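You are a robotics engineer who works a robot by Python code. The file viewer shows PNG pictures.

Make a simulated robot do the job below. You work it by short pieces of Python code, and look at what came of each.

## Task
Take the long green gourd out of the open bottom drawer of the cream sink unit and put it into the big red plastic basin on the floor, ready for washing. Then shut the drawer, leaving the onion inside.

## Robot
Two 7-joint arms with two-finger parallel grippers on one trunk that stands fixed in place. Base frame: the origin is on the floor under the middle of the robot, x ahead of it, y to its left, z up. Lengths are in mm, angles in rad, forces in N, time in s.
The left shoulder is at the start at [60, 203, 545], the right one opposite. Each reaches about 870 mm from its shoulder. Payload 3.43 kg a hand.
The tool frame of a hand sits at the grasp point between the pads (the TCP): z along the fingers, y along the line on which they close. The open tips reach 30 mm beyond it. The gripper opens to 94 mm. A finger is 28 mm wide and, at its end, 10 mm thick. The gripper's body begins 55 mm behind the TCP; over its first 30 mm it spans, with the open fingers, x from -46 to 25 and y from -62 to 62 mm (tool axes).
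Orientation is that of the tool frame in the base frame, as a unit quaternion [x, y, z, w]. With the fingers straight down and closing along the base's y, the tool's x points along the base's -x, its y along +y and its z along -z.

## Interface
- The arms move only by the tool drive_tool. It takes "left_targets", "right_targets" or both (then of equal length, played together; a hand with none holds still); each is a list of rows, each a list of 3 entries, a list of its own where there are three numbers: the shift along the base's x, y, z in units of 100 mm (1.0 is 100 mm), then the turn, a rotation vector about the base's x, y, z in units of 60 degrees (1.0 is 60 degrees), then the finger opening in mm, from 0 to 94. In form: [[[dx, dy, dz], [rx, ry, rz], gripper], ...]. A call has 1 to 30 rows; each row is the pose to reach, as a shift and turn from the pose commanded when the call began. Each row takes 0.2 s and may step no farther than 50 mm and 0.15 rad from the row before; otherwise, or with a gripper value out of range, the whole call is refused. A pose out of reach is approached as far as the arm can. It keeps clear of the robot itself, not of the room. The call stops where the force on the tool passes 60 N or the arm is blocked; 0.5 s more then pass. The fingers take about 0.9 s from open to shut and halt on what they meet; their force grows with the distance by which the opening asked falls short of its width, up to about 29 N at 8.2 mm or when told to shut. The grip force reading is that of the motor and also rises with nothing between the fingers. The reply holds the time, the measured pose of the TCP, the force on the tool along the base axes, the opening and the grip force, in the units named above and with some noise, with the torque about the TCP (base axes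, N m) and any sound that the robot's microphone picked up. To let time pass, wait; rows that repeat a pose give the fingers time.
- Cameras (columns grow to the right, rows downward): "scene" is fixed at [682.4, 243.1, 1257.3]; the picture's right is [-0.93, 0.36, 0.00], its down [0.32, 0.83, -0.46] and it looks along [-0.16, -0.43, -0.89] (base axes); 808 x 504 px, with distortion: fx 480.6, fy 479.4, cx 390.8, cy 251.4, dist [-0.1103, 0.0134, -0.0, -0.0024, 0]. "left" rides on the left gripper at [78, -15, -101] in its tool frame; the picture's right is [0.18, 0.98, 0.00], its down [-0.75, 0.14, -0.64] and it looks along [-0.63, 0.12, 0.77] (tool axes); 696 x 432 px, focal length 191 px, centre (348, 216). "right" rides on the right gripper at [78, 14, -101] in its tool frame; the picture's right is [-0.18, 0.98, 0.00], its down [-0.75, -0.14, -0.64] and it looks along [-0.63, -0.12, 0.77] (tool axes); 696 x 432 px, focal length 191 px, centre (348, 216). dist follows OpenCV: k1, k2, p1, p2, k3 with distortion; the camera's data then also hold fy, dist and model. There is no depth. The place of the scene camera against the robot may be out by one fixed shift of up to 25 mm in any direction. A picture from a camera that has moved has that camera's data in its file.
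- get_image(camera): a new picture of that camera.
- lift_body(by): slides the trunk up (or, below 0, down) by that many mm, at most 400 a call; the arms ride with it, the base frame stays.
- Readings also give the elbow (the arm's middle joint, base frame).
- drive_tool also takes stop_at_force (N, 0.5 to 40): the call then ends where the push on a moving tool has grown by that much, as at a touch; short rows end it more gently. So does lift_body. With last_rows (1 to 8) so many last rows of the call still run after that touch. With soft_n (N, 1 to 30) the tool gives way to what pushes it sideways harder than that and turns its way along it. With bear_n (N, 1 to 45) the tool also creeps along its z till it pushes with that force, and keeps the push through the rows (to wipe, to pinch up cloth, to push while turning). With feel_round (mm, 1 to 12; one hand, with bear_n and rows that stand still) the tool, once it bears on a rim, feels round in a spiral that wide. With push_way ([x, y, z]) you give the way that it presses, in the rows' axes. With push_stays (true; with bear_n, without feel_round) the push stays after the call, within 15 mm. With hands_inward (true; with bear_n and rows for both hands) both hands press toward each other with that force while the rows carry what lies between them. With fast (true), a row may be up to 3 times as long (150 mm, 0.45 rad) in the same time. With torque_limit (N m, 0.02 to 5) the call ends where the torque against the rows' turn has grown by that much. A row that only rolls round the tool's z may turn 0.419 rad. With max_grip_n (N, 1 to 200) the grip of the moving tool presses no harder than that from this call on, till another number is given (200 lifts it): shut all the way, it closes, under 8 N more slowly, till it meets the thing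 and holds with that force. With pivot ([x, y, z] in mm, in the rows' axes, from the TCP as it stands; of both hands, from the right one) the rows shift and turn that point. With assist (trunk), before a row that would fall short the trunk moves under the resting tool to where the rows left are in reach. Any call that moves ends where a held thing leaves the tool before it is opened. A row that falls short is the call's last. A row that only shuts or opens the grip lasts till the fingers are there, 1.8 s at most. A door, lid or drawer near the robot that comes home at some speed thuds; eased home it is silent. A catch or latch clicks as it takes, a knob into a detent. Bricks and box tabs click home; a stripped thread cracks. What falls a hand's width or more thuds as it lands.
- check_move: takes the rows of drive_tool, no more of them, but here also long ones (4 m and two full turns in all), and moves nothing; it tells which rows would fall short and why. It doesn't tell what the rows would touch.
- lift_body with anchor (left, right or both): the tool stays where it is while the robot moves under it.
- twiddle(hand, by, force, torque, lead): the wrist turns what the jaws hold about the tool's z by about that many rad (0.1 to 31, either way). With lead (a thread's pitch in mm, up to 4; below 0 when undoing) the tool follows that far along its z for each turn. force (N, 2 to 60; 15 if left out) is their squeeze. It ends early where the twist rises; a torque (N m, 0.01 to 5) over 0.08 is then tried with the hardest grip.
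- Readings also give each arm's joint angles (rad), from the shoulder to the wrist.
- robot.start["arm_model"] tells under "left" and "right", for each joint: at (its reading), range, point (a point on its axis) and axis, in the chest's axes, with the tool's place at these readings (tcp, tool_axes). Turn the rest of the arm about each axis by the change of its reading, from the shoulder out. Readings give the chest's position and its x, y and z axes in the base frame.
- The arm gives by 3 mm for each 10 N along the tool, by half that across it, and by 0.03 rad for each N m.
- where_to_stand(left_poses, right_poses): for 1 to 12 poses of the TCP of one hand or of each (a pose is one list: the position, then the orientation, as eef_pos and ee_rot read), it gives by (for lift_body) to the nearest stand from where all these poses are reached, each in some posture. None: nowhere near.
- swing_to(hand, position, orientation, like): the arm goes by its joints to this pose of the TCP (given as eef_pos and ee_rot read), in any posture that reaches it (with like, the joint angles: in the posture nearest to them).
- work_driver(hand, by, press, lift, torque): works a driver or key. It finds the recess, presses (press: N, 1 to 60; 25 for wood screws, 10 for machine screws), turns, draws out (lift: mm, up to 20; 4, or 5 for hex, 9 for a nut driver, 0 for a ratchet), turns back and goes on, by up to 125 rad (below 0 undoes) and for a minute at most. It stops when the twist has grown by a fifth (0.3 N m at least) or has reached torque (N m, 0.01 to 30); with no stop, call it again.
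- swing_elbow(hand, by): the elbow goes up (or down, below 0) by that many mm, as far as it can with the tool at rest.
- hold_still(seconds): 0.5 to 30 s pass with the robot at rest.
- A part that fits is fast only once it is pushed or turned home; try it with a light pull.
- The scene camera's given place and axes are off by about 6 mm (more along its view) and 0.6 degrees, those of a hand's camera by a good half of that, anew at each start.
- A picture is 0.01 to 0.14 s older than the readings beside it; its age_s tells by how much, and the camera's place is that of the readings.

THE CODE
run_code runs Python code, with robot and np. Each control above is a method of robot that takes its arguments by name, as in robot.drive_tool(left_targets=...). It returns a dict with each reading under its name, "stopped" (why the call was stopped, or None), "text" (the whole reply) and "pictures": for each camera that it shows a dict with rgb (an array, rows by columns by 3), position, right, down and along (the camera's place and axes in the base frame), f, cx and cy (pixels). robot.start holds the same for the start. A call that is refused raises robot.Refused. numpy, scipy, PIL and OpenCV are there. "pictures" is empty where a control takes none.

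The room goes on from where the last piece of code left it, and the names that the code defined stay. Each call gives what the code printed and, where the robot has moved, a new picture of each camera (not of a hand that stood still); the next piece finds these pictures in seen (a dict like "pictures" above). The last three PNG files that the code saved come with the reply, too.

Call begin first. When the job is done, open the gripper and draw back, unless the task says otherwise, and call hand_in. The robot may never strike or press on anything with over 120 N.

Request:
begin()

```text
The code runs in /workdir/runs/start0.
t: 0.0
left_eef_pos: [514.8, 68.4, 680.6]
left_ee_rot: [-0.001, 1.0, 0.0, 0.0]
left_force: [1.1, 0.1, -0.3]
left_ft_torque: [-0.01, 0.01, -0.04]
left_grip_width: 93.9
left_grip_force: 0.0
left_joint angles: [-0.487, 0.497, 0.009, 1.215, -0.312, 1.599, 0.513]
left_elbow: [232.8, 212.6, 843.4]
right_eef_pos: [560.9, -327.5, 676.1]
right_ee_rot: [0.001, 1.0, -0.001, -0.001]
right_force: [0.1, 0.5, 0.4]
right_ft_torque: [-0.02, 0.0, 0.01]
right_grip_width: 93.9
right_grip_force: 0.1
right_joint angles: [-0.089, 0.471, -0.159, 0.991, -0.279, 1.66, -0.08]
right_elbow: [247.7, -292.9, 823.0]
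trunk travel left (down, up): [-100.0, 150.0]
chest position: [2.7, -0.6, 543.1]
chest axes: [[1.0, 0.0, -0.0027], [0.0, 1.0, 0.0007], [0.0027, -0.0007, 1.0]]
at 0 s; pictures: scene, right, left
```

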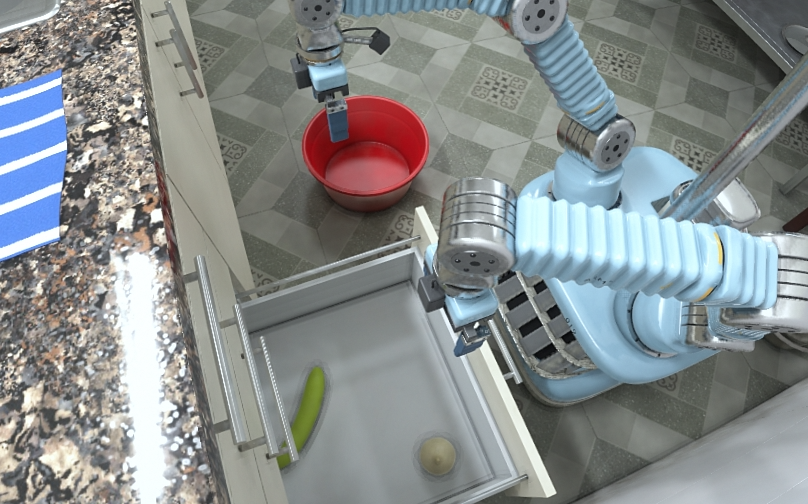

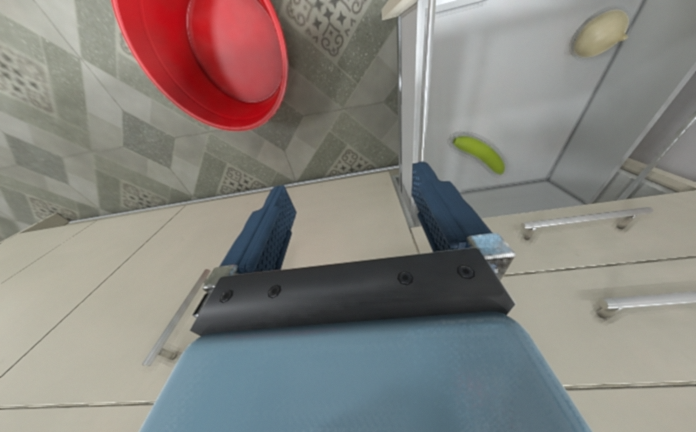

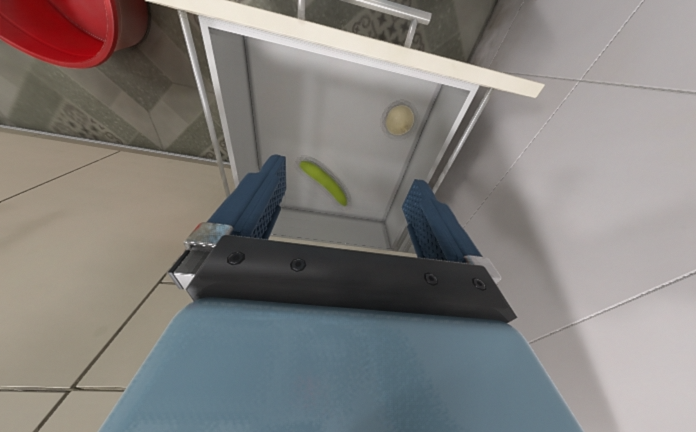

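```python
import numpy as np, cv2
from PIL import Image
print(robot.start.keys())
for k,p in robot.start['pictures'].items():
    print(k,{a:b for a,b in p.items() if a!='rgb'})
print(robot.start['arm_model'])
def save(p,name,s=2,box=None):
    im=Image.fromarray(p['rgb'])
    if box: im=im.crop(box)
    im=im.resize((im.width*s,im.height*s),Image.LANCZOS); im.save(name)
P0=robot.start['pictures']
save(P0['scene'],'s.png');save(P0['left'],'l.png');save(P0['right'],'r.png')
```

```text
dict_keys(['stopped', 'text', 't', 'left_eef_pos', 'left_ee_rot', 'left_force', 'left_ft_torque', 'left_grip_width', 'left_grip_force', 'left_joint angles', 'left_elbow', 'right_eef_pos', 'right_ee_rot', 'right_force', 'right_ft_torque', 'right_grip_width', 'right_grip_force', 'right_joint angles', 'right_elbow', 'trunk travel left (down, up)', 'chest position', 'chest axes', 'pictures', 'arm_model'])
scene {'position': array([ 682.4,  243.1, 1257.3]), 'right': array([-0.9344,  0.3561,  0.    ]), 'down': array([ 0.3157,  0.8283, -0.463 ]), 'along': array([-0.1649, -0.4326, -0.8864]), 'f': 480.6, 'cx': 390.8, 'cy': 251.4, 'fy': 479.4, 'dist': array([-0.1103,  0.0134, -0.    , -0.0024,  0.    ]), 'model': 'radial', 'age_s': 0.114}
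right {'position': array([ 483.6, -312.6,  776.7]), 'right': array([1.853e-01, 9.827e-01, 7.000e-04]), 'down': array([ 0.7545, -0.1428,  0.6406]), 'along': array([ 0.6295, -0.1182, -0.7679]), 'f': 191.4, 'cx': 348.0, 'cy': 216.0, 'age_s': 0.12}
left {'position': array([438.5,  54.8, 782.3]), 'right': array([-0.1839,  0.983 ,  0.002 ]), 'down': array([0.7529, 0.1395, 0.6431]), 'along': array([ 0.632 ,  0.1198, -0.7658]), 'f': 191.4, 'cx': 348.0, 'cy': 216.0, 'age_s': 0.108}
{'left': {'at': [-0.48712, 0.49794, 0.00873, 1.21423, -0.31172, 1.5982, 0.51295], 'range': [[-2.25147, 2.25147], [-1.46608, 2.05949], [-2.56563, 2.56563], [0.03491, 2.56563], [-2.86234, 2.86234], [-2.00713, 2.00713], [-3.00197, 3.00197]], 'point': [[58.9, 147.6, -150.9], [58.5, 203.2, 1.1], [101.7, 212.6, 94.1], [230.7, 214.3, 300.0], [323.5, 174.9, 338.0], [511.1, 69.2, 344.8], [511.5, 69.2, 274.8]], 'axis': [[-0.0026, 0.3435, 0.9392], [0.469, 0.8299, -0.3023], [-0.4196, -0.0918, -0.9031], [0.4757, 0.8251, -0.3049], [-0.8709, 0.4904, -0.0317], [0.4906, 0.8714, 0.0017], [-0.0046, 0.0007, 1.0]], 'slides': [False, False, False, False, False, False, False], 'tcp': [512.1, 69.1, 139.8], 'tool_axes': [[-1.0, -0.0001, -0.0046], [-0.0001, 1.0, -0.0007], [0.0046, -0.0007, -1.0]]}, 'right': {'at': [-0.08849, 0.47194, -0.15917, 0.99135, -0.27838, 1.65894, -0.08081], 'range': [[-2.25147, 2.25147], [-1.46608, 2.05949], [-2.56563, 2.56563], [0.03491, 2.56563], [-2.86234, 2.86234], [-2.00713, 2.00713], [-3.00197, 3.00197]], 'point': [[58.9, -147.0, -150.7], [58.5, -202.5, 1.4], [104.9, -229.9, 89.1], [245.7, -291.2, 277.4], [342.2, -309.1, 321.8], [556.0, -326.5, 341.7], [556.4, -326.6, 271.7]], 'axis': [[0.0026, 0.3423, -0.9396], [-0.0894, 0.9359, 0.3407], [0.4506, -0.2671, 0.8519], [0.0525, 0.9605, 0.2733], [0.9925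, -0.0806, 0.0926], [0.081, 0.9967, -0.0003], [0.0045, -0.0007, -1.0]], 'slides': [False, False, False, False, False, False, False], 'tcp': [557.0, -326.6, 136.7], 'tool_axes': [[-1.0, 0.0003, -0.0045], [0.0003, 1.0, -0.0007], [0.0045, -0.0007, -1.0]]}}
at 0 s; pictures: s.png, l.png, r.png
```

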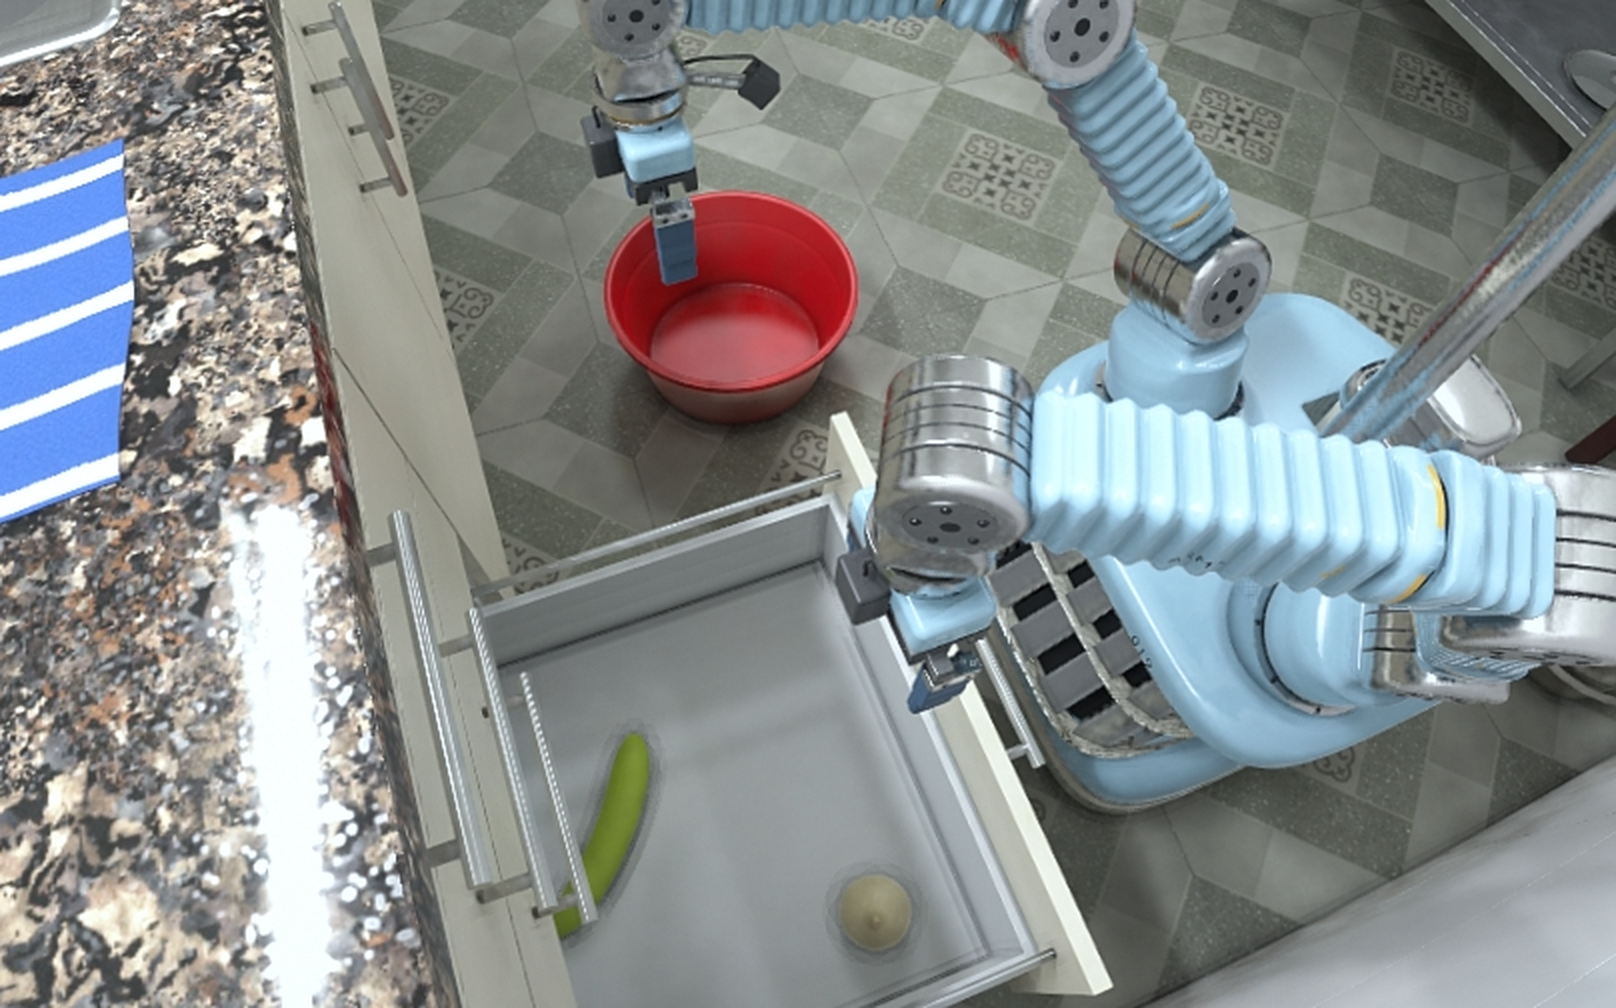

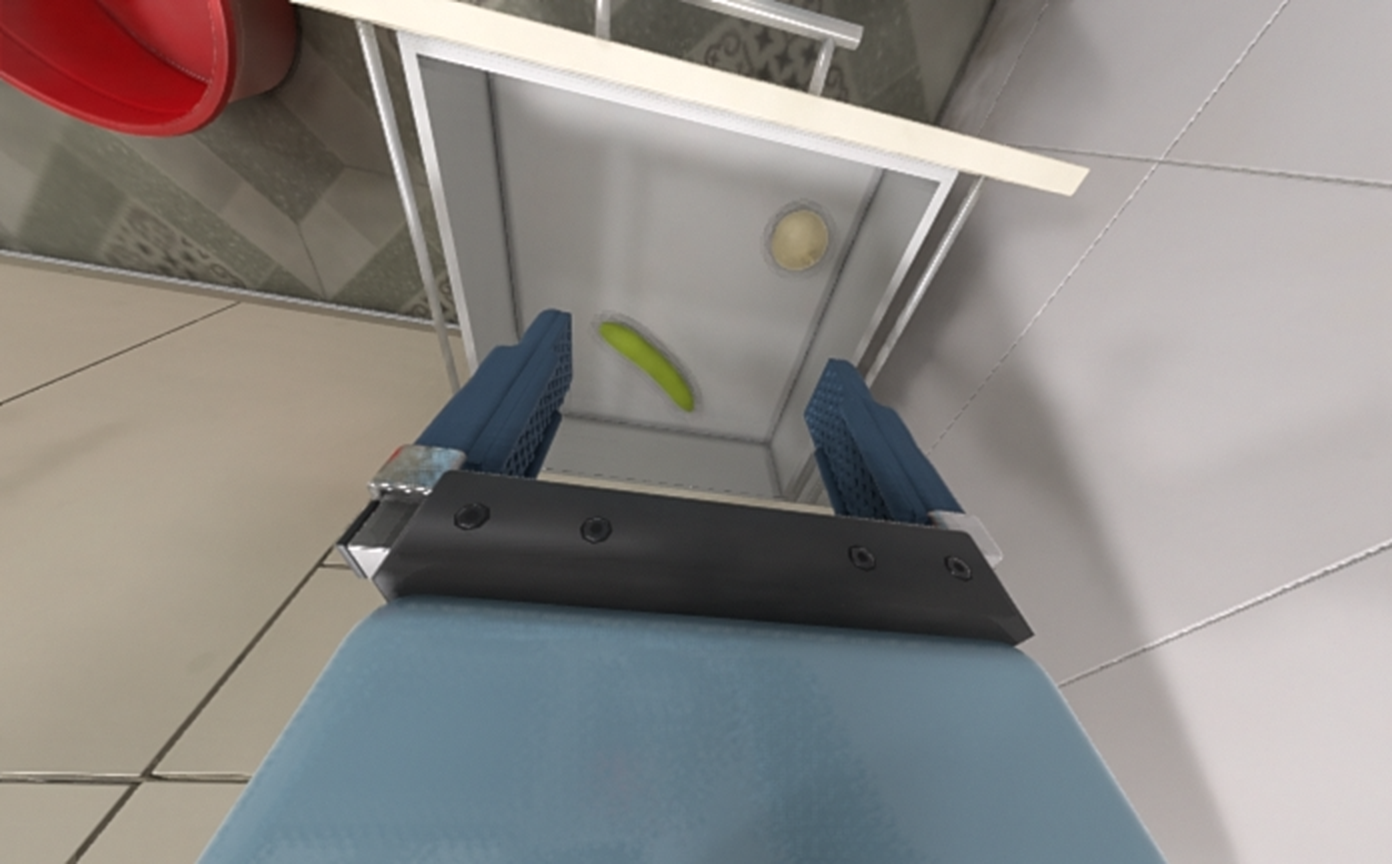

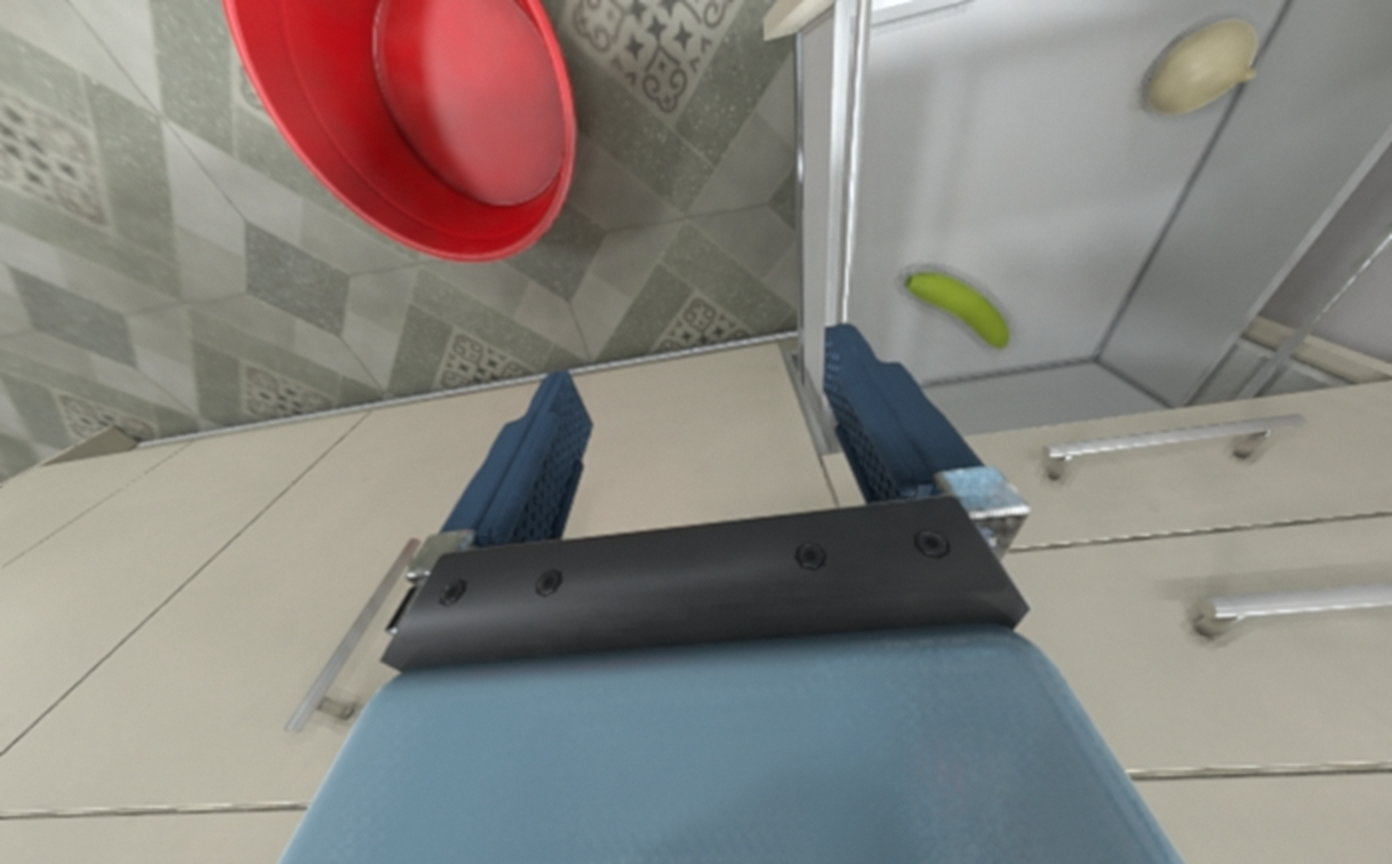

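```python
def ray(p,u,v):
    if 'dist' in p and p.get('dist') is not None:
        K=np.array([[p['f'],0,p['cx']],[0,p.get('fy',p['f']),p['cy']],[0,0,1]])
        x,y=cv2.undistortPointsIter(np.array([[[u,v]]],float),K,np.array(p['dist'],float),None,None,(3,100,1e-9))[0,0]
    else:
        x=(u-p['cx'])/p['f'];y=(v-p['cy'])/p['f']
    d=x*np.array(p['right'])+y*np.array(p['down'])+np.array(p['along'])
    return np.array(p['position'],float),d/np.linalg.norm(d)
def tri(obs):
    A=np.zeros((3,3));b=np.zeros(3);R=[ray(*o) for o in obs]
    for o,d in R:
        M=np.eye(3)-np.outer(d,d);A+=M;b+=M@o
    X=np.linalg.solve(A,b)
    return X.round(1),[round(float(np.linalg.norm(np.cross(X-o,d))),1) for o,d in R]
def onz(p,u,v,z):
    o,d=ray(p,u,v);return (o+d*(z-o[2])/d[2]).round(1)
def onx(p,u,v,x):
    o,d=ray(p,u,v);return (o+d*(x-o[0])/d[0]).round(1)
def proj(p,X):
    X=np.array(X,float)-p['position'];c=np.array([X@p['right'],X@p['down'],X@p['along']])
    if 'dist' in p and p.get('dist') is not None:
        K=np.array([[p['f'],0,p['cx']],[0,p.get('fy',p['f']),p['cy']],[0,0,1]])
        return cv2.projectPoints(c[None],np.zeros(3),np.zeros(3),K,np.array(p['dist'],float))[0][0,0]
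    return np.array([p['cx']+p['f']*c[0]/c[2],p['cy']+p['f']*c[1]/c[2]])
S,L,R=P0['scene'],P0['left'],P0['right']
def t2(**k):
    return tri([({'s':S,'l':L,'r':R}[a],b[0]/2-.25,b[1]/2-.25) for a,b in k.items()])
print('gourd end1',t2(s=(636,737),l=(602,328),r=(909,284)))
print('gourd end2',t2(l=(690,409),r=(1002,346)))
print('gourd mid',t2(s=(612,845),l=(655,360),r=(965,302)))
print('onion',t2(s=(875,910),l=(799,239),r=(1200,67)))
print('front +y outer',t2(s=(1110,988),l=(1088,172)))
print('front +y inner',t2(s=(1092,993),l=(1072,195)))
print('front -y inner',t2(s=(830,418),l=(292,3),r=(765,38)))
print('handle end',t2(s=(1040,765),l=(860,38)))
print('floor corner front -y',t2(s=(822,563),l=(487,72)))
print('floor corner front +y',t2(s=(985,955),l=(880,172)))
print('floor corner back +y',t2(r=(1098,360),l=(769,443)))
print('box top front -y',t2(s=(833,497),l=(398,32)))
print('box top front +y',t2(s=(1035,958),l=(955,172)))
print('drawer2 handle -y',t2(s=(525,675),r=(1047,455)))
print('drawer2 handle +y',t2(s=(591,918),r=(1303,421)))
print('drawer3 handle -y',t2(s=(474,612),r=(1210,608)))
for z in (0,100,150,200):
    print(z,[onz(S,u/2,v/2,z) for u,v in [(605,295),(857,290),(735,190),(735,391)]])
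    print(z,[onz(R,u/2,v/2,z) for u,v in [(225,0),(300,160),(470,262),(577,130)]])
```

```text
gourd end1 (array([732.6, -46.7, 208. ]), [10.9, 6.4, 5.2])
gourd end2 (array([860.7, 122.5, 207.4]), [1.4, 1.4])
gourd mid (array([788.4,  48.9, 188.3]), [13.7, 8.4, 9.6])
onion (array([551.7, 213.1, 218.7]), [16.5, 9.3, 7.4])
front +y outer (array([429.9, 343.4, 438.2]), [11.9, 11.9])
front +y inner (array([445.2, 341.2, 440.3]), [12.4, 12.4])
front -y inner (array([ 439.2, -255.1,  371.8]), [13.4, 12.4, 11.8])
handle end (array([388. , 157.8, 392.2]), [11.2, 11.2])
floor corner front -y (array([ 450.2, -218.2,  102.4]), [0.7, 0.7])
floor corner front +y (array([463.8, 295.5, 182.8]), [11.5, 11.5])
floor corner back +y (array([924.3, 297.7, 197.9]), [2.3, 2.3])
box top front -y (array([ 434.4, -237.7,  247.8]), [1.6, 1.6])
box top front +y (array([448.4, 308.6, 326.8]), [13.2, 13.2])
drawer2 handle -y (array([787.5, -41.2, 519.5]), [5.7, 5.7])
drawer2 handle +y (array([785.4, 154.5, 521.8]), [9.0, 9.0])
drawer3 handle -y (array([787.6, -38.4, 663.4]), [6.2, 6.2])
0 [array([ 584.7, -844.8,    0. ]), array([ 185.7, -703.5,    0. ]), array([ 299.2, -996.9,    0. ]), array([ 446.1, -582.6,   -0. ])]
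0 [array([ 249.3, -919.8,    0. ]), array([ 421.2, -968.4,    0. ]), array([ 620.1, -781. ,    0. ]), array([ 469.4, -502.3,    0. ])]
100 [array([ 592.5, -758.3,  100. ]), array([ 225.2, -628.2,  100. ]), array([ 329.7, -898.3,  100. ]), array([ 464.9, -516.9,  100. ])]
100 [array([ 279.5, -841.6,  100. ]), array([ 429.2, -884. ,  100. ]), array([ 602.5, -720.7,  100. ]), array([ 471.2, -477.9,  100. ])]
150 [array([ 596.4, -715. ,  150. ]), array([ 244.9, -590.6,  150. ]), array([ 345., -849.,  150.]), array([ 474.3, -484.1,  150. ])]
150 [array([ 294.6, -802.5,  150. ]), array([ 433.3, -841.8,  150. ]), array([ 593.7, -690.6,  150. ]), array([ 472.1, -465.7,  150. ])]
200 [array([ 600.3, -671.8,  200. ]), array([ 264.7, -552.9,  200. ]), array([ 360.2, -799.7,  200. ]), array([ 483.7, -451.3,  200. ])]
200 [array([ 309.6, -763.4,  200. ]), array([ 437.3, -799.5,  200. ]), array([ 585. , -660.4,  200. ]), array([ 473. , -453.4,  200. ])]
at 0 s; pictures: none, as the robot has not moved
```

```python
from scipy.spatial.transform import Rotation as Rot
st=dict(robot.start)
def upd(r):
    global st
    for k,v in r.items():
        if k not in('pictures',): st[k]=v
    return r
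def pose(h): return np.array(st[h+'_eef_pos'],float),Rot.from_quat(st[h+'_ee_rot'])
def rows_to(h,way,step=40,rstep=0.12):
    p0,r0=pose(h);p,r=p0,r0;rows=[]
    for (q,rr,g) in way:
        q=p if q is None else np.array(q,float); rr=r if rr is None else rr
        dv=(rr*r.inv()).as_rotvec()
        n=max(1,int(np.ceil(max(np.linalg.norm(q-p)/step,np.linalg.norm(dv)/rstep))))
        for i in range(1,n+1):
            pi=p+(q-p)*i/n; ri=Rot.from_rotvec(dv*i/n)*r
            rows.append([list(map(float,(pi-p0)/100)),list(map(float,(ri*r0.inv()).as_rotvec()/(np.pi/3))),float(g)])
        p,r=q,rr
    return rows
def brief(h,r):
    print(h,'stopped',r.get('stopped'),'t',r.get('t'),'pos',r[h+'_eef_pos'],'rot',r[h+'_ee_rot'],'F',r[h+'_force'],'T',r[h+'_ft_torque'],'w',r[h+'_grip_width'],'gf',r[h+'_grip_force'],'elbow',r[h+'_elbow'],'q',r[h+'_joint angles'],'chest',r.get('chest position'))
    for l in r['text'].split('\n'):
        if any(w in l.lower() for w in('sound','heard','short','thud','click')): print('  >>',l)
def go(h,way,step=40,rstep=0.12,**kw):
    rows=rows_to(h,way,step,rstep)
    r=upd(robot.drive_tool(**{h+'_targets':rows},**kw));brief(h,r);return r
def chk(h,way,**kw):
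    r=robot.check_move(**{h+'_targets':rows_to(h,way,**kw)});print(r['text']);return r
DOWN=Rot.from_quat([0,1,0,0])
V=[]
r=go('left',[([540,180,640],DOWN,94)])
print(r['text']);print(r['pictures'].keys())
V.append(robot.get_image('left')['pictures']['left'])
r=go('left',[([560,-60,620],DOWN,94)])
V.append(robot.get_image('left')['pictures']['left'])
save(V[0],'v0.png');save(V[1],'v1.png')
```

```text
left stopped None t 2.0 pos [537.2, 179.5, 639.6] rot [-0.001, 1.0, 0.001, -0.001] F [0.6, 0.2, 0.1] T [0.0, 0.0, 0.0] w 93.9 gf 0.1 elbow [224.5, 262.7, 841.7] q [-0.291, 0.424, -0.047, 1.33, -0.321, 1.482, 0.291] chest [2.7, -0.4, 543.1]
t: 2.0
left_eef_pos: [537.2, 179.5, 639.6]
left_ee_rot: [-0.001, 1.0, 0.001, -0.001]
left_force: [0.6, 0.2, 0.1]
left_ft_torque: [0.0, 0.0, 0.0]
left_grip_width: 93.9
left_grip_force: 0.1
left_joint angles: [-0.291, 0.424, -0.047, 1.33, -0.321, 1.482, 0.291]
left_elbow: [224.5, 262.7, 841.7]
right_eef_pos: [560.7, -327.4, 676.4]
right_ee_rot: [0.001, 1.0, 0.0, -0.001]
right_force: [0.5, -0.2, -0.7]
right_ft_torque: [-0.01, 0.01, 0.02]
right_grip_width: 93.9
right_grip_force: 0.1
right_joint angles: [-0.087, 0.473, -0.159, 0.99, -0.278, 1.662, -0.082]
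right_elbow: [247.7, -292.9, 823.0]
left joints allow a turn about the tool's z of: [3.491, -3.665]
trunk travel left (down, up): [-100.0, 150.0]
chest position: [2.7, -0.4, 543.1]
chest axes: [[1.0, 0.0, -0.0027], [0.0, 1.0, 0.0004], [0.0027, -0.0004, 1.0]]
dict_keys([])
Traceback (most recent call last):
  File "code3", line 34, in <module>
    V.append(robot.get_image('left')['pictures']['left'])
             ~~~~~~~~~~~~~~~^^^^^^^^
TypeError: Robot.__getattr__.<locals>.call() takes 0 positional arguments but 1 was given
at 2 s; pictures: scene, left
```

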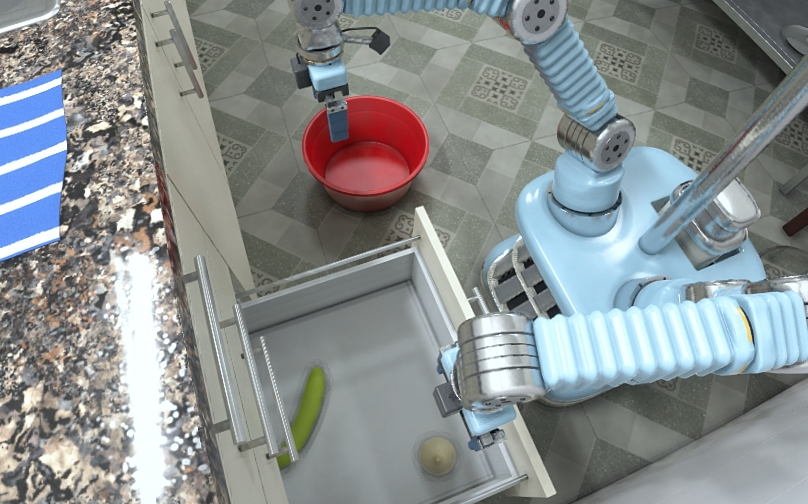

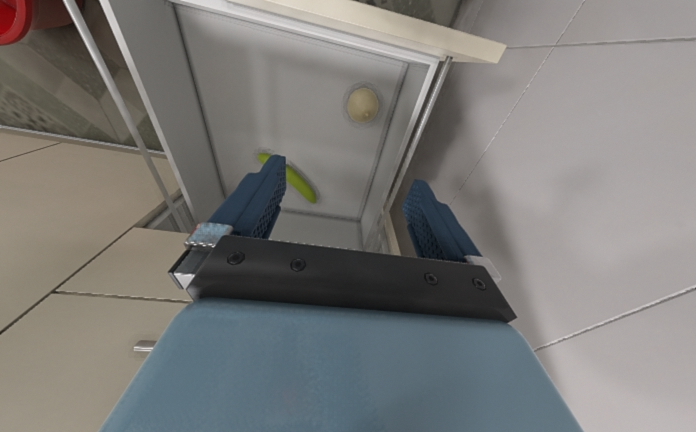

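```python
def img(c): return robot.get_image(camera=c)['pictures'][c]
V=[img('left')]
r=go('left',[([560,-60,620],DOWN,94)])
V.append(img('left'))
r=go('left',[([580,30,520],DOWN,94)])
V.append(img('left'))
save(V[0],'v0.png');save(V[1],'v1.png');save(V[2],'v2.png')
```

```text
left stopped None t 4.7 pos [564.3, -59.0, 622.2] rot [-0.001, 1.0, 0.001, -0.001] F [-0.6, -0.3, -0.6] T [-0.01, -0.01, -0.01] w 93.9 gf 0.0 elbow [300.1, 116.3, 780.4] q [-0.595, 0.888, 0.01, 0.829, -0.297, 1.625, 0.616] chest [2.8, -0.8, 543.1]
left stopped None t 5.9 pos [578.2, 31.2, 520.0] rot [0.004, 1.0, 0.0, 0.002] F [0.2, 0.2, -0.1] T [-0.05, -0.04, 0.01] w 93.9 gf 0.1 elbow [300.9, 178.6, 790.7] q [-0.422, 0.756, -0.023, 1.288, -0.325, 1.246, 0.522] chest [2.8, -0.7, 543.1]
at 6 s; pictures: scene, left, v0.png, v1.png, v2.png
```

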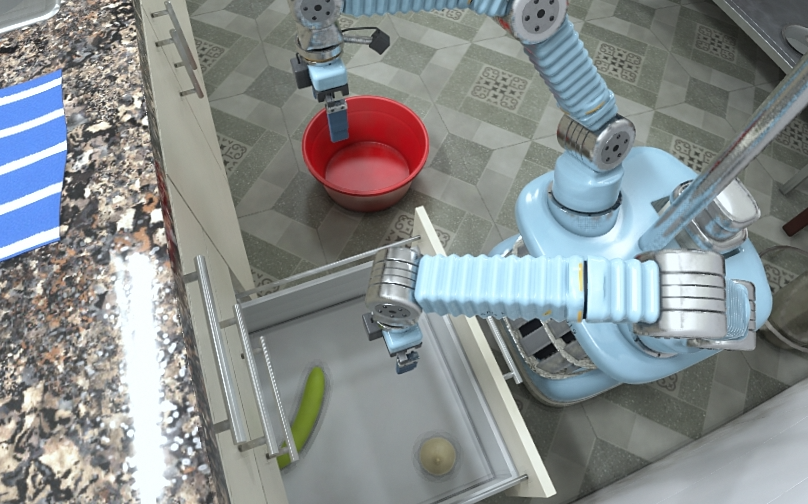

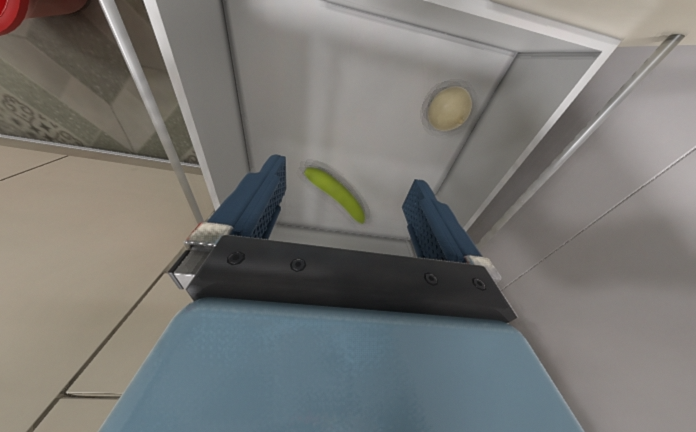

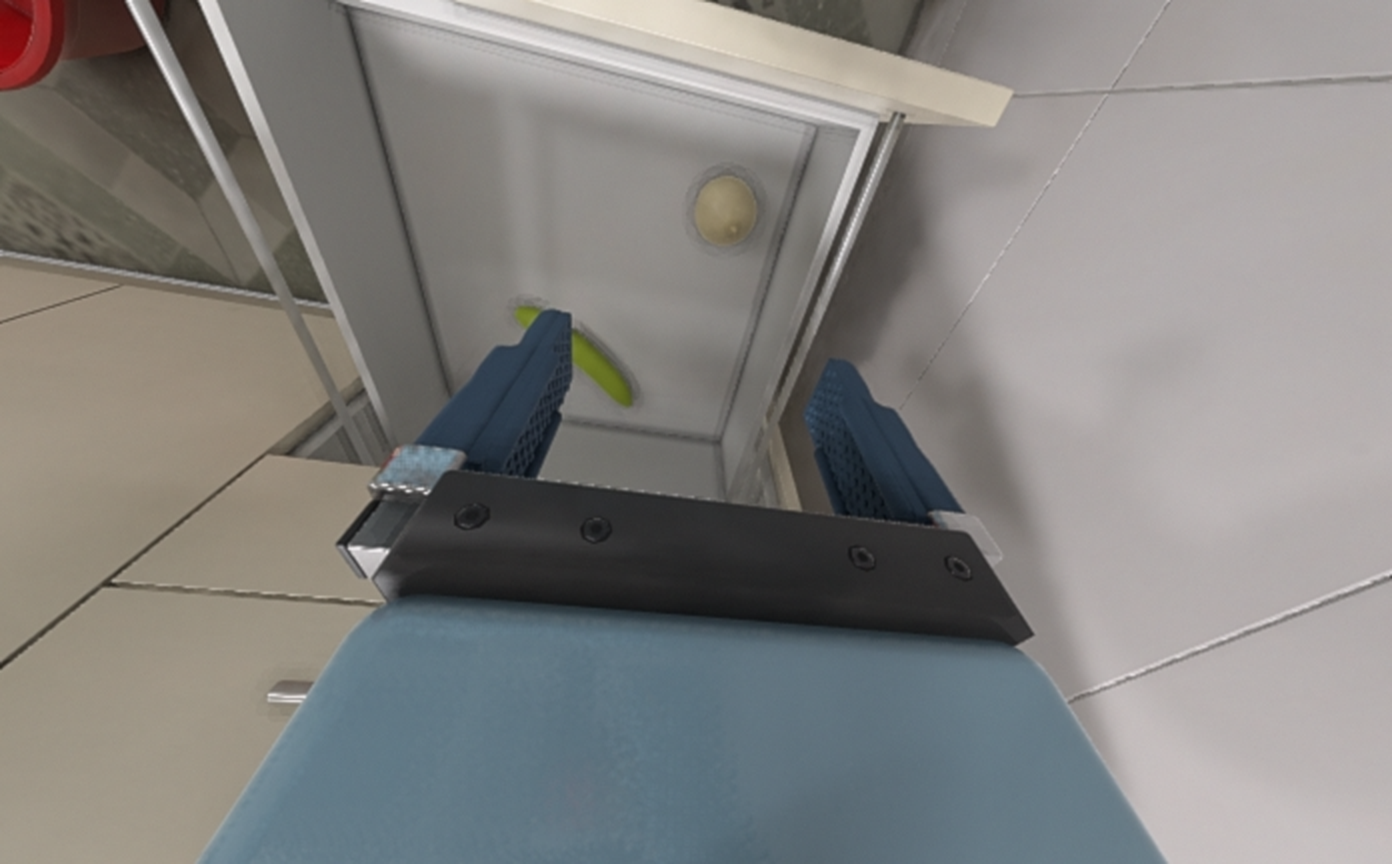

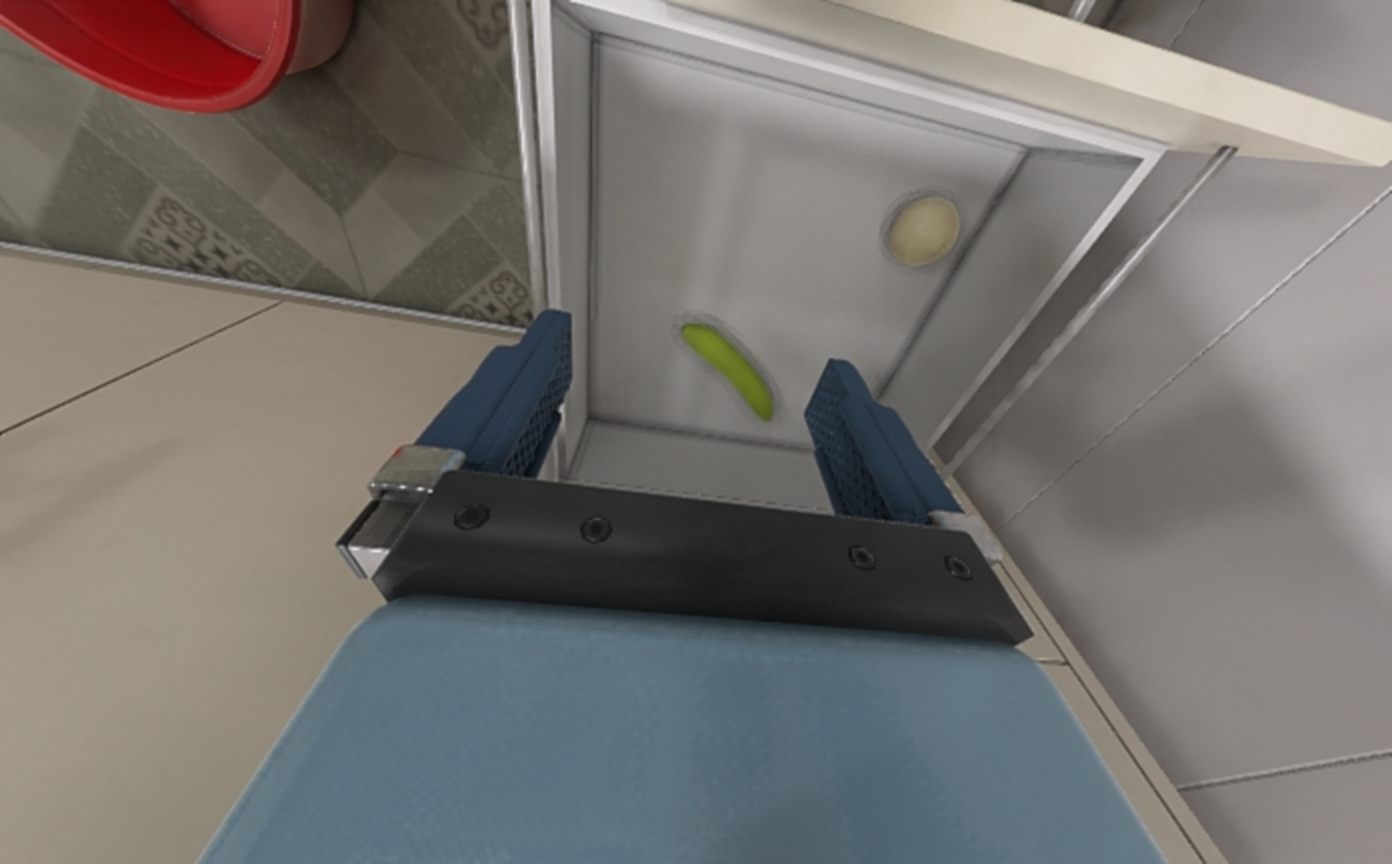

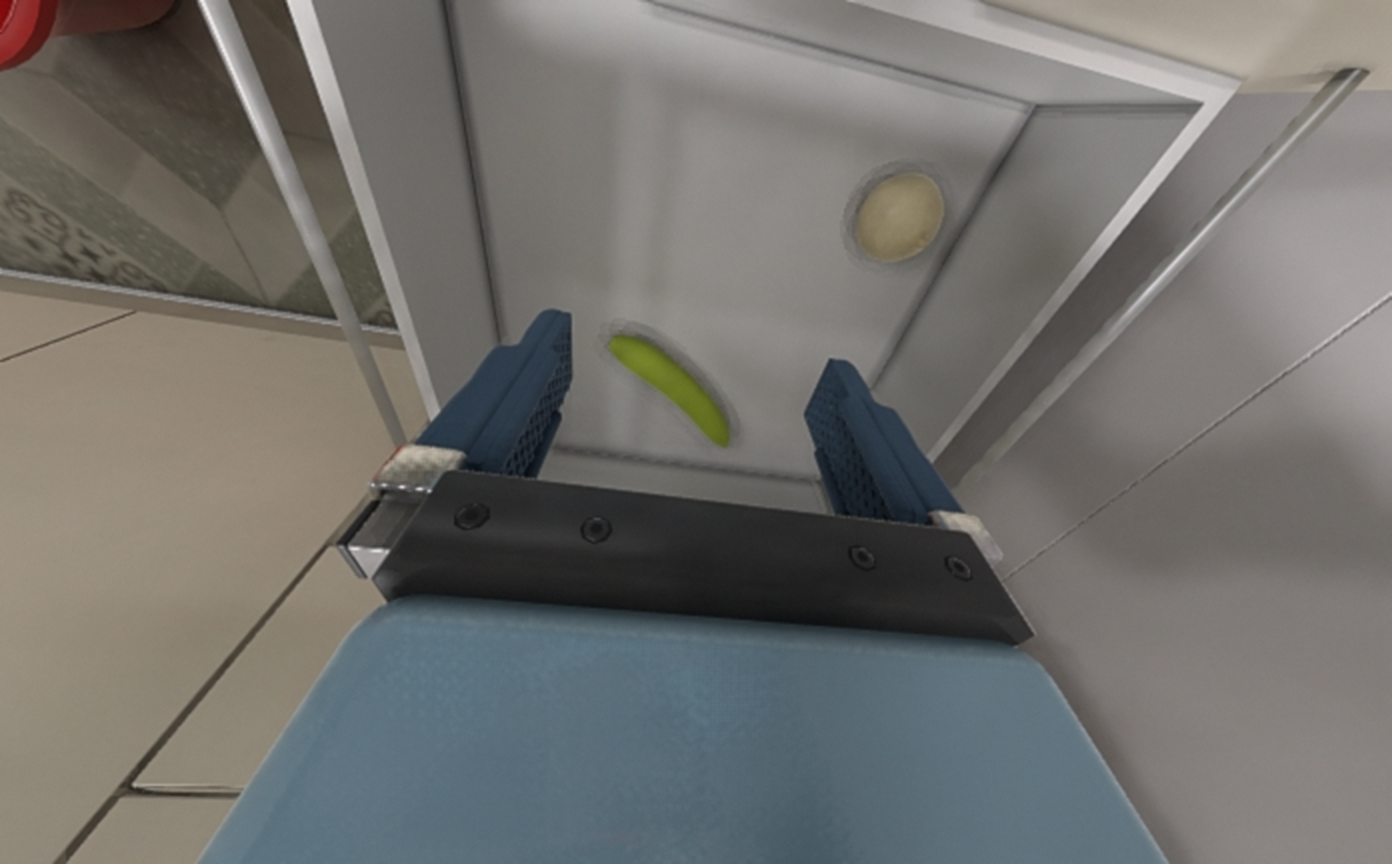

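```python
C={'s':S,'l':L,'r':R,'a':V[0],'b':V[1],'c':V[2]}
def t2(**k):
    return tri([(C[a],b[0]/2-.25,b[1]/2-.25) for a,b in k.items()])
F={
'g1':dict(s=(636,735),l=(601,328),r=(908,284),a=(517,313),b=(683,331),c=(609,344)),
'g2':dict(l=(690,410),r=(1002,347),a=(628,404),b=(768,419),c=(724,445)),
'onion':dict(s=(875,910),l=(799,239),r=(1200,67),a=(725,210),b=(924,231),c=(900,217)),
'oniontip':dict(s=(876,919),a=(733,230),r=(1252,74)),
'front+y outer':dict(s=(1110,988),l=(1088,172),a=(1012,91)),
'front+y inner':dict(s=(1092,993),l=(1072,195),a=(996,125),b=(1383,164)),
'floor f-y':dict(s=(822,563),l=(487,72),a=(349,10),b=(594,35)),
'floor f+y':dict(s=(985,955),l=(880,172),a=(815,127),b=(1027,150),c=(1033,106)),
'floor b+y':dict(r=(1098,360),l=(769,443),a=(720,442)),
'boxtop f+y':dict(s=(1035,958),l=(955,172),a=(877,118),b=(1167,146),c=(1240,82)),
'rail f+y':dict(s=(1052,953),a=(899,116),b=(1229,149),c=(1351,72)),
'dr2 -y bottom':dict(a=(272,455),r=(822,455)),
'dr3 -y bottom':dict(a=(110,583),c=(130,790)),
'h3 -y':dict(s=(474,612),a=(268,692),r=(1210,608)),
}
X={}
for n,o in F.items():
    oo={k:v for k,v in o.items() if k!='s'}
    X[n]=t2(**oo)[0]
    print(n,t2(**oo), (proj(S,X[n])*2+.5-np.array(o['s'])).round(1) if 's' in o else '')
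```

```text
g1 (array([725.7, -46.1, 209.9]), [1.5, 2.8, 0.6, 1.8, 1.1]) [15.2  3.8]
g2 (array([860.4, 122.2, 206.8]), [1.1, 3.7, 1.6, 2.4, 0.8]) 
onion (array([542.7, 215.8, 219.4]), [0.4, 2.8, 0.8, 2.3, 1.3]) [25.5 -0.5]
oniontip (array([553.6, 224.9, 266.7]), [1.5, 1.5]) [23.4  0.1]
front+y outer (array([418.9, 339.3, 451.1]), [0.9, 0.9]) [ 30.2 -12.5]
front+y inner (array([432. , 351.4, 434.6]), [2.2, 0.6, 1.6]) [34.   4.6]
floor f-y (array([ 448. , -181.5,  191.4]), [0.7, 0.3, 0.7]) [15.9 -4. ]
floor f+y (array([449.4, 297.9, 192.4]), [4.5, 1.9, 1.7, 1.9]) [26.5 -1.9]
floor b+y (array([924.6, 298.7, 196.3]), [3.1, 1.6, 1.6]) 
boxtop f+y (array([435.5, 313.8, 329.6]), [1.3, 0.4, 1.5, 0.7]) [30.8  0.1]
rail f+y (array([434.1, 311.9, 377.4]), [0.6, 0.4, 0.3]) [29.2  0.4]
dr2 -y bottom (array([ 817.1, -223.8,  445.5]), [0.2, 0.2]) 
dr3 -y bottom (array([ 819. , -226.8,  588.4]), [0.8, 0.8]) 
h3 -y (array([776.4, -41.2, 663.5]), [0.0, 0.0]) [23.9 -5.1]
at 6 s; pictures: none, as the robot has not moved
```

```python
from scipy.optimize import least_squares
# scene camera correction
names=[n for n in F if 's' in F[n] and n not in('front+y outer','front+y inner')]
def Scor(x):
    Rr=Rot.from_rotvec(x[3:]/1000);d=dict(S);d['position']=S['position']+x[:3]
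    for k in('right','down','along'): d[k]=Rr.apply(S[k])
    return d
def res(x):
    d=Scor(x);return np.r_[np.concatenate([proj(d,X[n])-(np.array(F[n]['s'])/2-.25) for n in names]),x[3:]/8,x[:3]/20]
sol=least_squares(res,np.zeros(6));print(sol.x.round(1),np.abs(sol.fun).max());S2=Scor(sol.x);SX=sol.x
def gmask(p):
    h=cv2.cvtColor(p['rgb'],cv2.COLOR_RGB2HSV);m=((h[...,0]>28)&(h[...,0]<50)&(h[...,1]>120)&(h[...,2]>50)).astype(np.uint8)
    n,lab,s,_=cv2.connectedComponentsWithStats(m);return lab==(1+np.argmax(s[1:,4]))
g1,g2=X['g1'][:2],X['g2'][:2];ga=(g2-g1)/np.linalg.norm(g2-g1);gn=np.array([-ga[1],ga[0]])
for nm,p in (('S',S2),('c',V[2]),('b',V[1]),('r',R)):
    vv,uu=np.nonzero(gmask(p));pts=np.array([onz(p,u,v,208)[:2] for u,v in zip(uu,vv)])
    s=(pts-g1)@ga;t=(pts-g1)@gn
    print(nm,s.min().round(),s.max().round())
    for s0 in range(20,220,30):
        m=abs(s-s0)<6
        if m.sum()>3: print('  ',s0,(g1+ga*s0+gn*(t[m].min()+t[m].max())/2).round(),(t[m].max()-t[m].min()).round())
print('wall',t2(l=(1160,160),a=(1113,90)),onz(L,500,0,0),onz(L,468,60,0))
for z in (150,175,200,225):
    a=np.array([onz(S2,u/2,v/2,z)[:2] for u,v in [(605,295),(857,290),(735,190),(735,393),(640,222),(825,220),(640,362),(825,360)]])
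    b=np.array([onz(R,u/2,v/2,z)[:2] for u,v in [(222,0),(300,160),(470,262),(577,130),(545,225),(380,228),(545,10)]])
    c=np.array([onz(L,u/2,v/2,z)[:2] for u,v in [(0,77),(75,117),(160,136),(215,115),(235,50)]])
    out=[]
    for q in (a,b,c):
        s=least_squares(lambda x:np.linalg.norm(q-x[:2],axis=1)-x[2],[430,-620,180]);out.append(s.x.round())
    print(z,out)
print('counter edge',[onz(S2,u/2,v/2,z) for z in (850,900) for u,v in [(290,150),(440,960)]])
```

```text
[-20.5   7.   16.8   3.6   0.1   7.7] 1.6853590355601682
S -4.0 174.0
   20 [733. -26.] 36.0
   50 [748.   0.] 40.0
   80 [764.  25.] 40.0
   110 [782.  50.] 39.0
   140 [802.  72.] 37.0
   170 [814. 101.] 9.0
c -1.0 214.0
   20 [728. -23.] 39.0
   50 [744.   4.] 44.0
   80 [760.  29.] 41.0
   110 [778.  53.] 39.0
   140 [799.  75.] 38.0
   170 [820.  96.] 35.0
   200 [844. 116.] 25.0
b -3.0 210.0
   20 [729. -23.] 36.0
   50 [745.   3.] 39.0
   80 [761.  28.] 38.0
   110 [778.  53.] 36.0
   140 [799.  75.] 35.0
   170 [821.  95.] 33.0
   200 [845. 115.] 20.0
r 1.0 215.0
   20 [731. -25.] 31.0
   50 [746.   1.] 36.0
   80 [762.  27.] 36.0
   110 [780.  52.] 36.0
   140 [800.  73.] 35.0
   170 [822.  95.] 31.0
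   200 [845. 114.] 25.0
wall (array([397.5, 439.5, 395.1]), [1.0, 1.0]) [247.5 444.9   0. ] [379.6 432.6   0. ]
150 [array([ 398., -669.,  194.]), array([ 403., -649.,  193.]), array([ 394., -666.,  202.])]
175 [array([ 404., -649.,  190.]), array([ 407., -635.,  185.]), array([ 396., -637.,  194.])]
200 [array([ 410., -628.,  185.]), array([ 410., -622.,  177.]), array([ 397., -609.,  186.])]
225 [array([ 415., -608.,  181.]), array([ 413., -609.,  170.]), array([ 399., -581.,  178.])]
counter edge [array([ 792.5, -307.8,  850. ]), array([790. , 194.5, 850. ]), array([ 777.1, -242. ,  900. ]), array([774.9, 201.1, 900. ])]
at 6 s; pictures: none, as the robot has not moved
```

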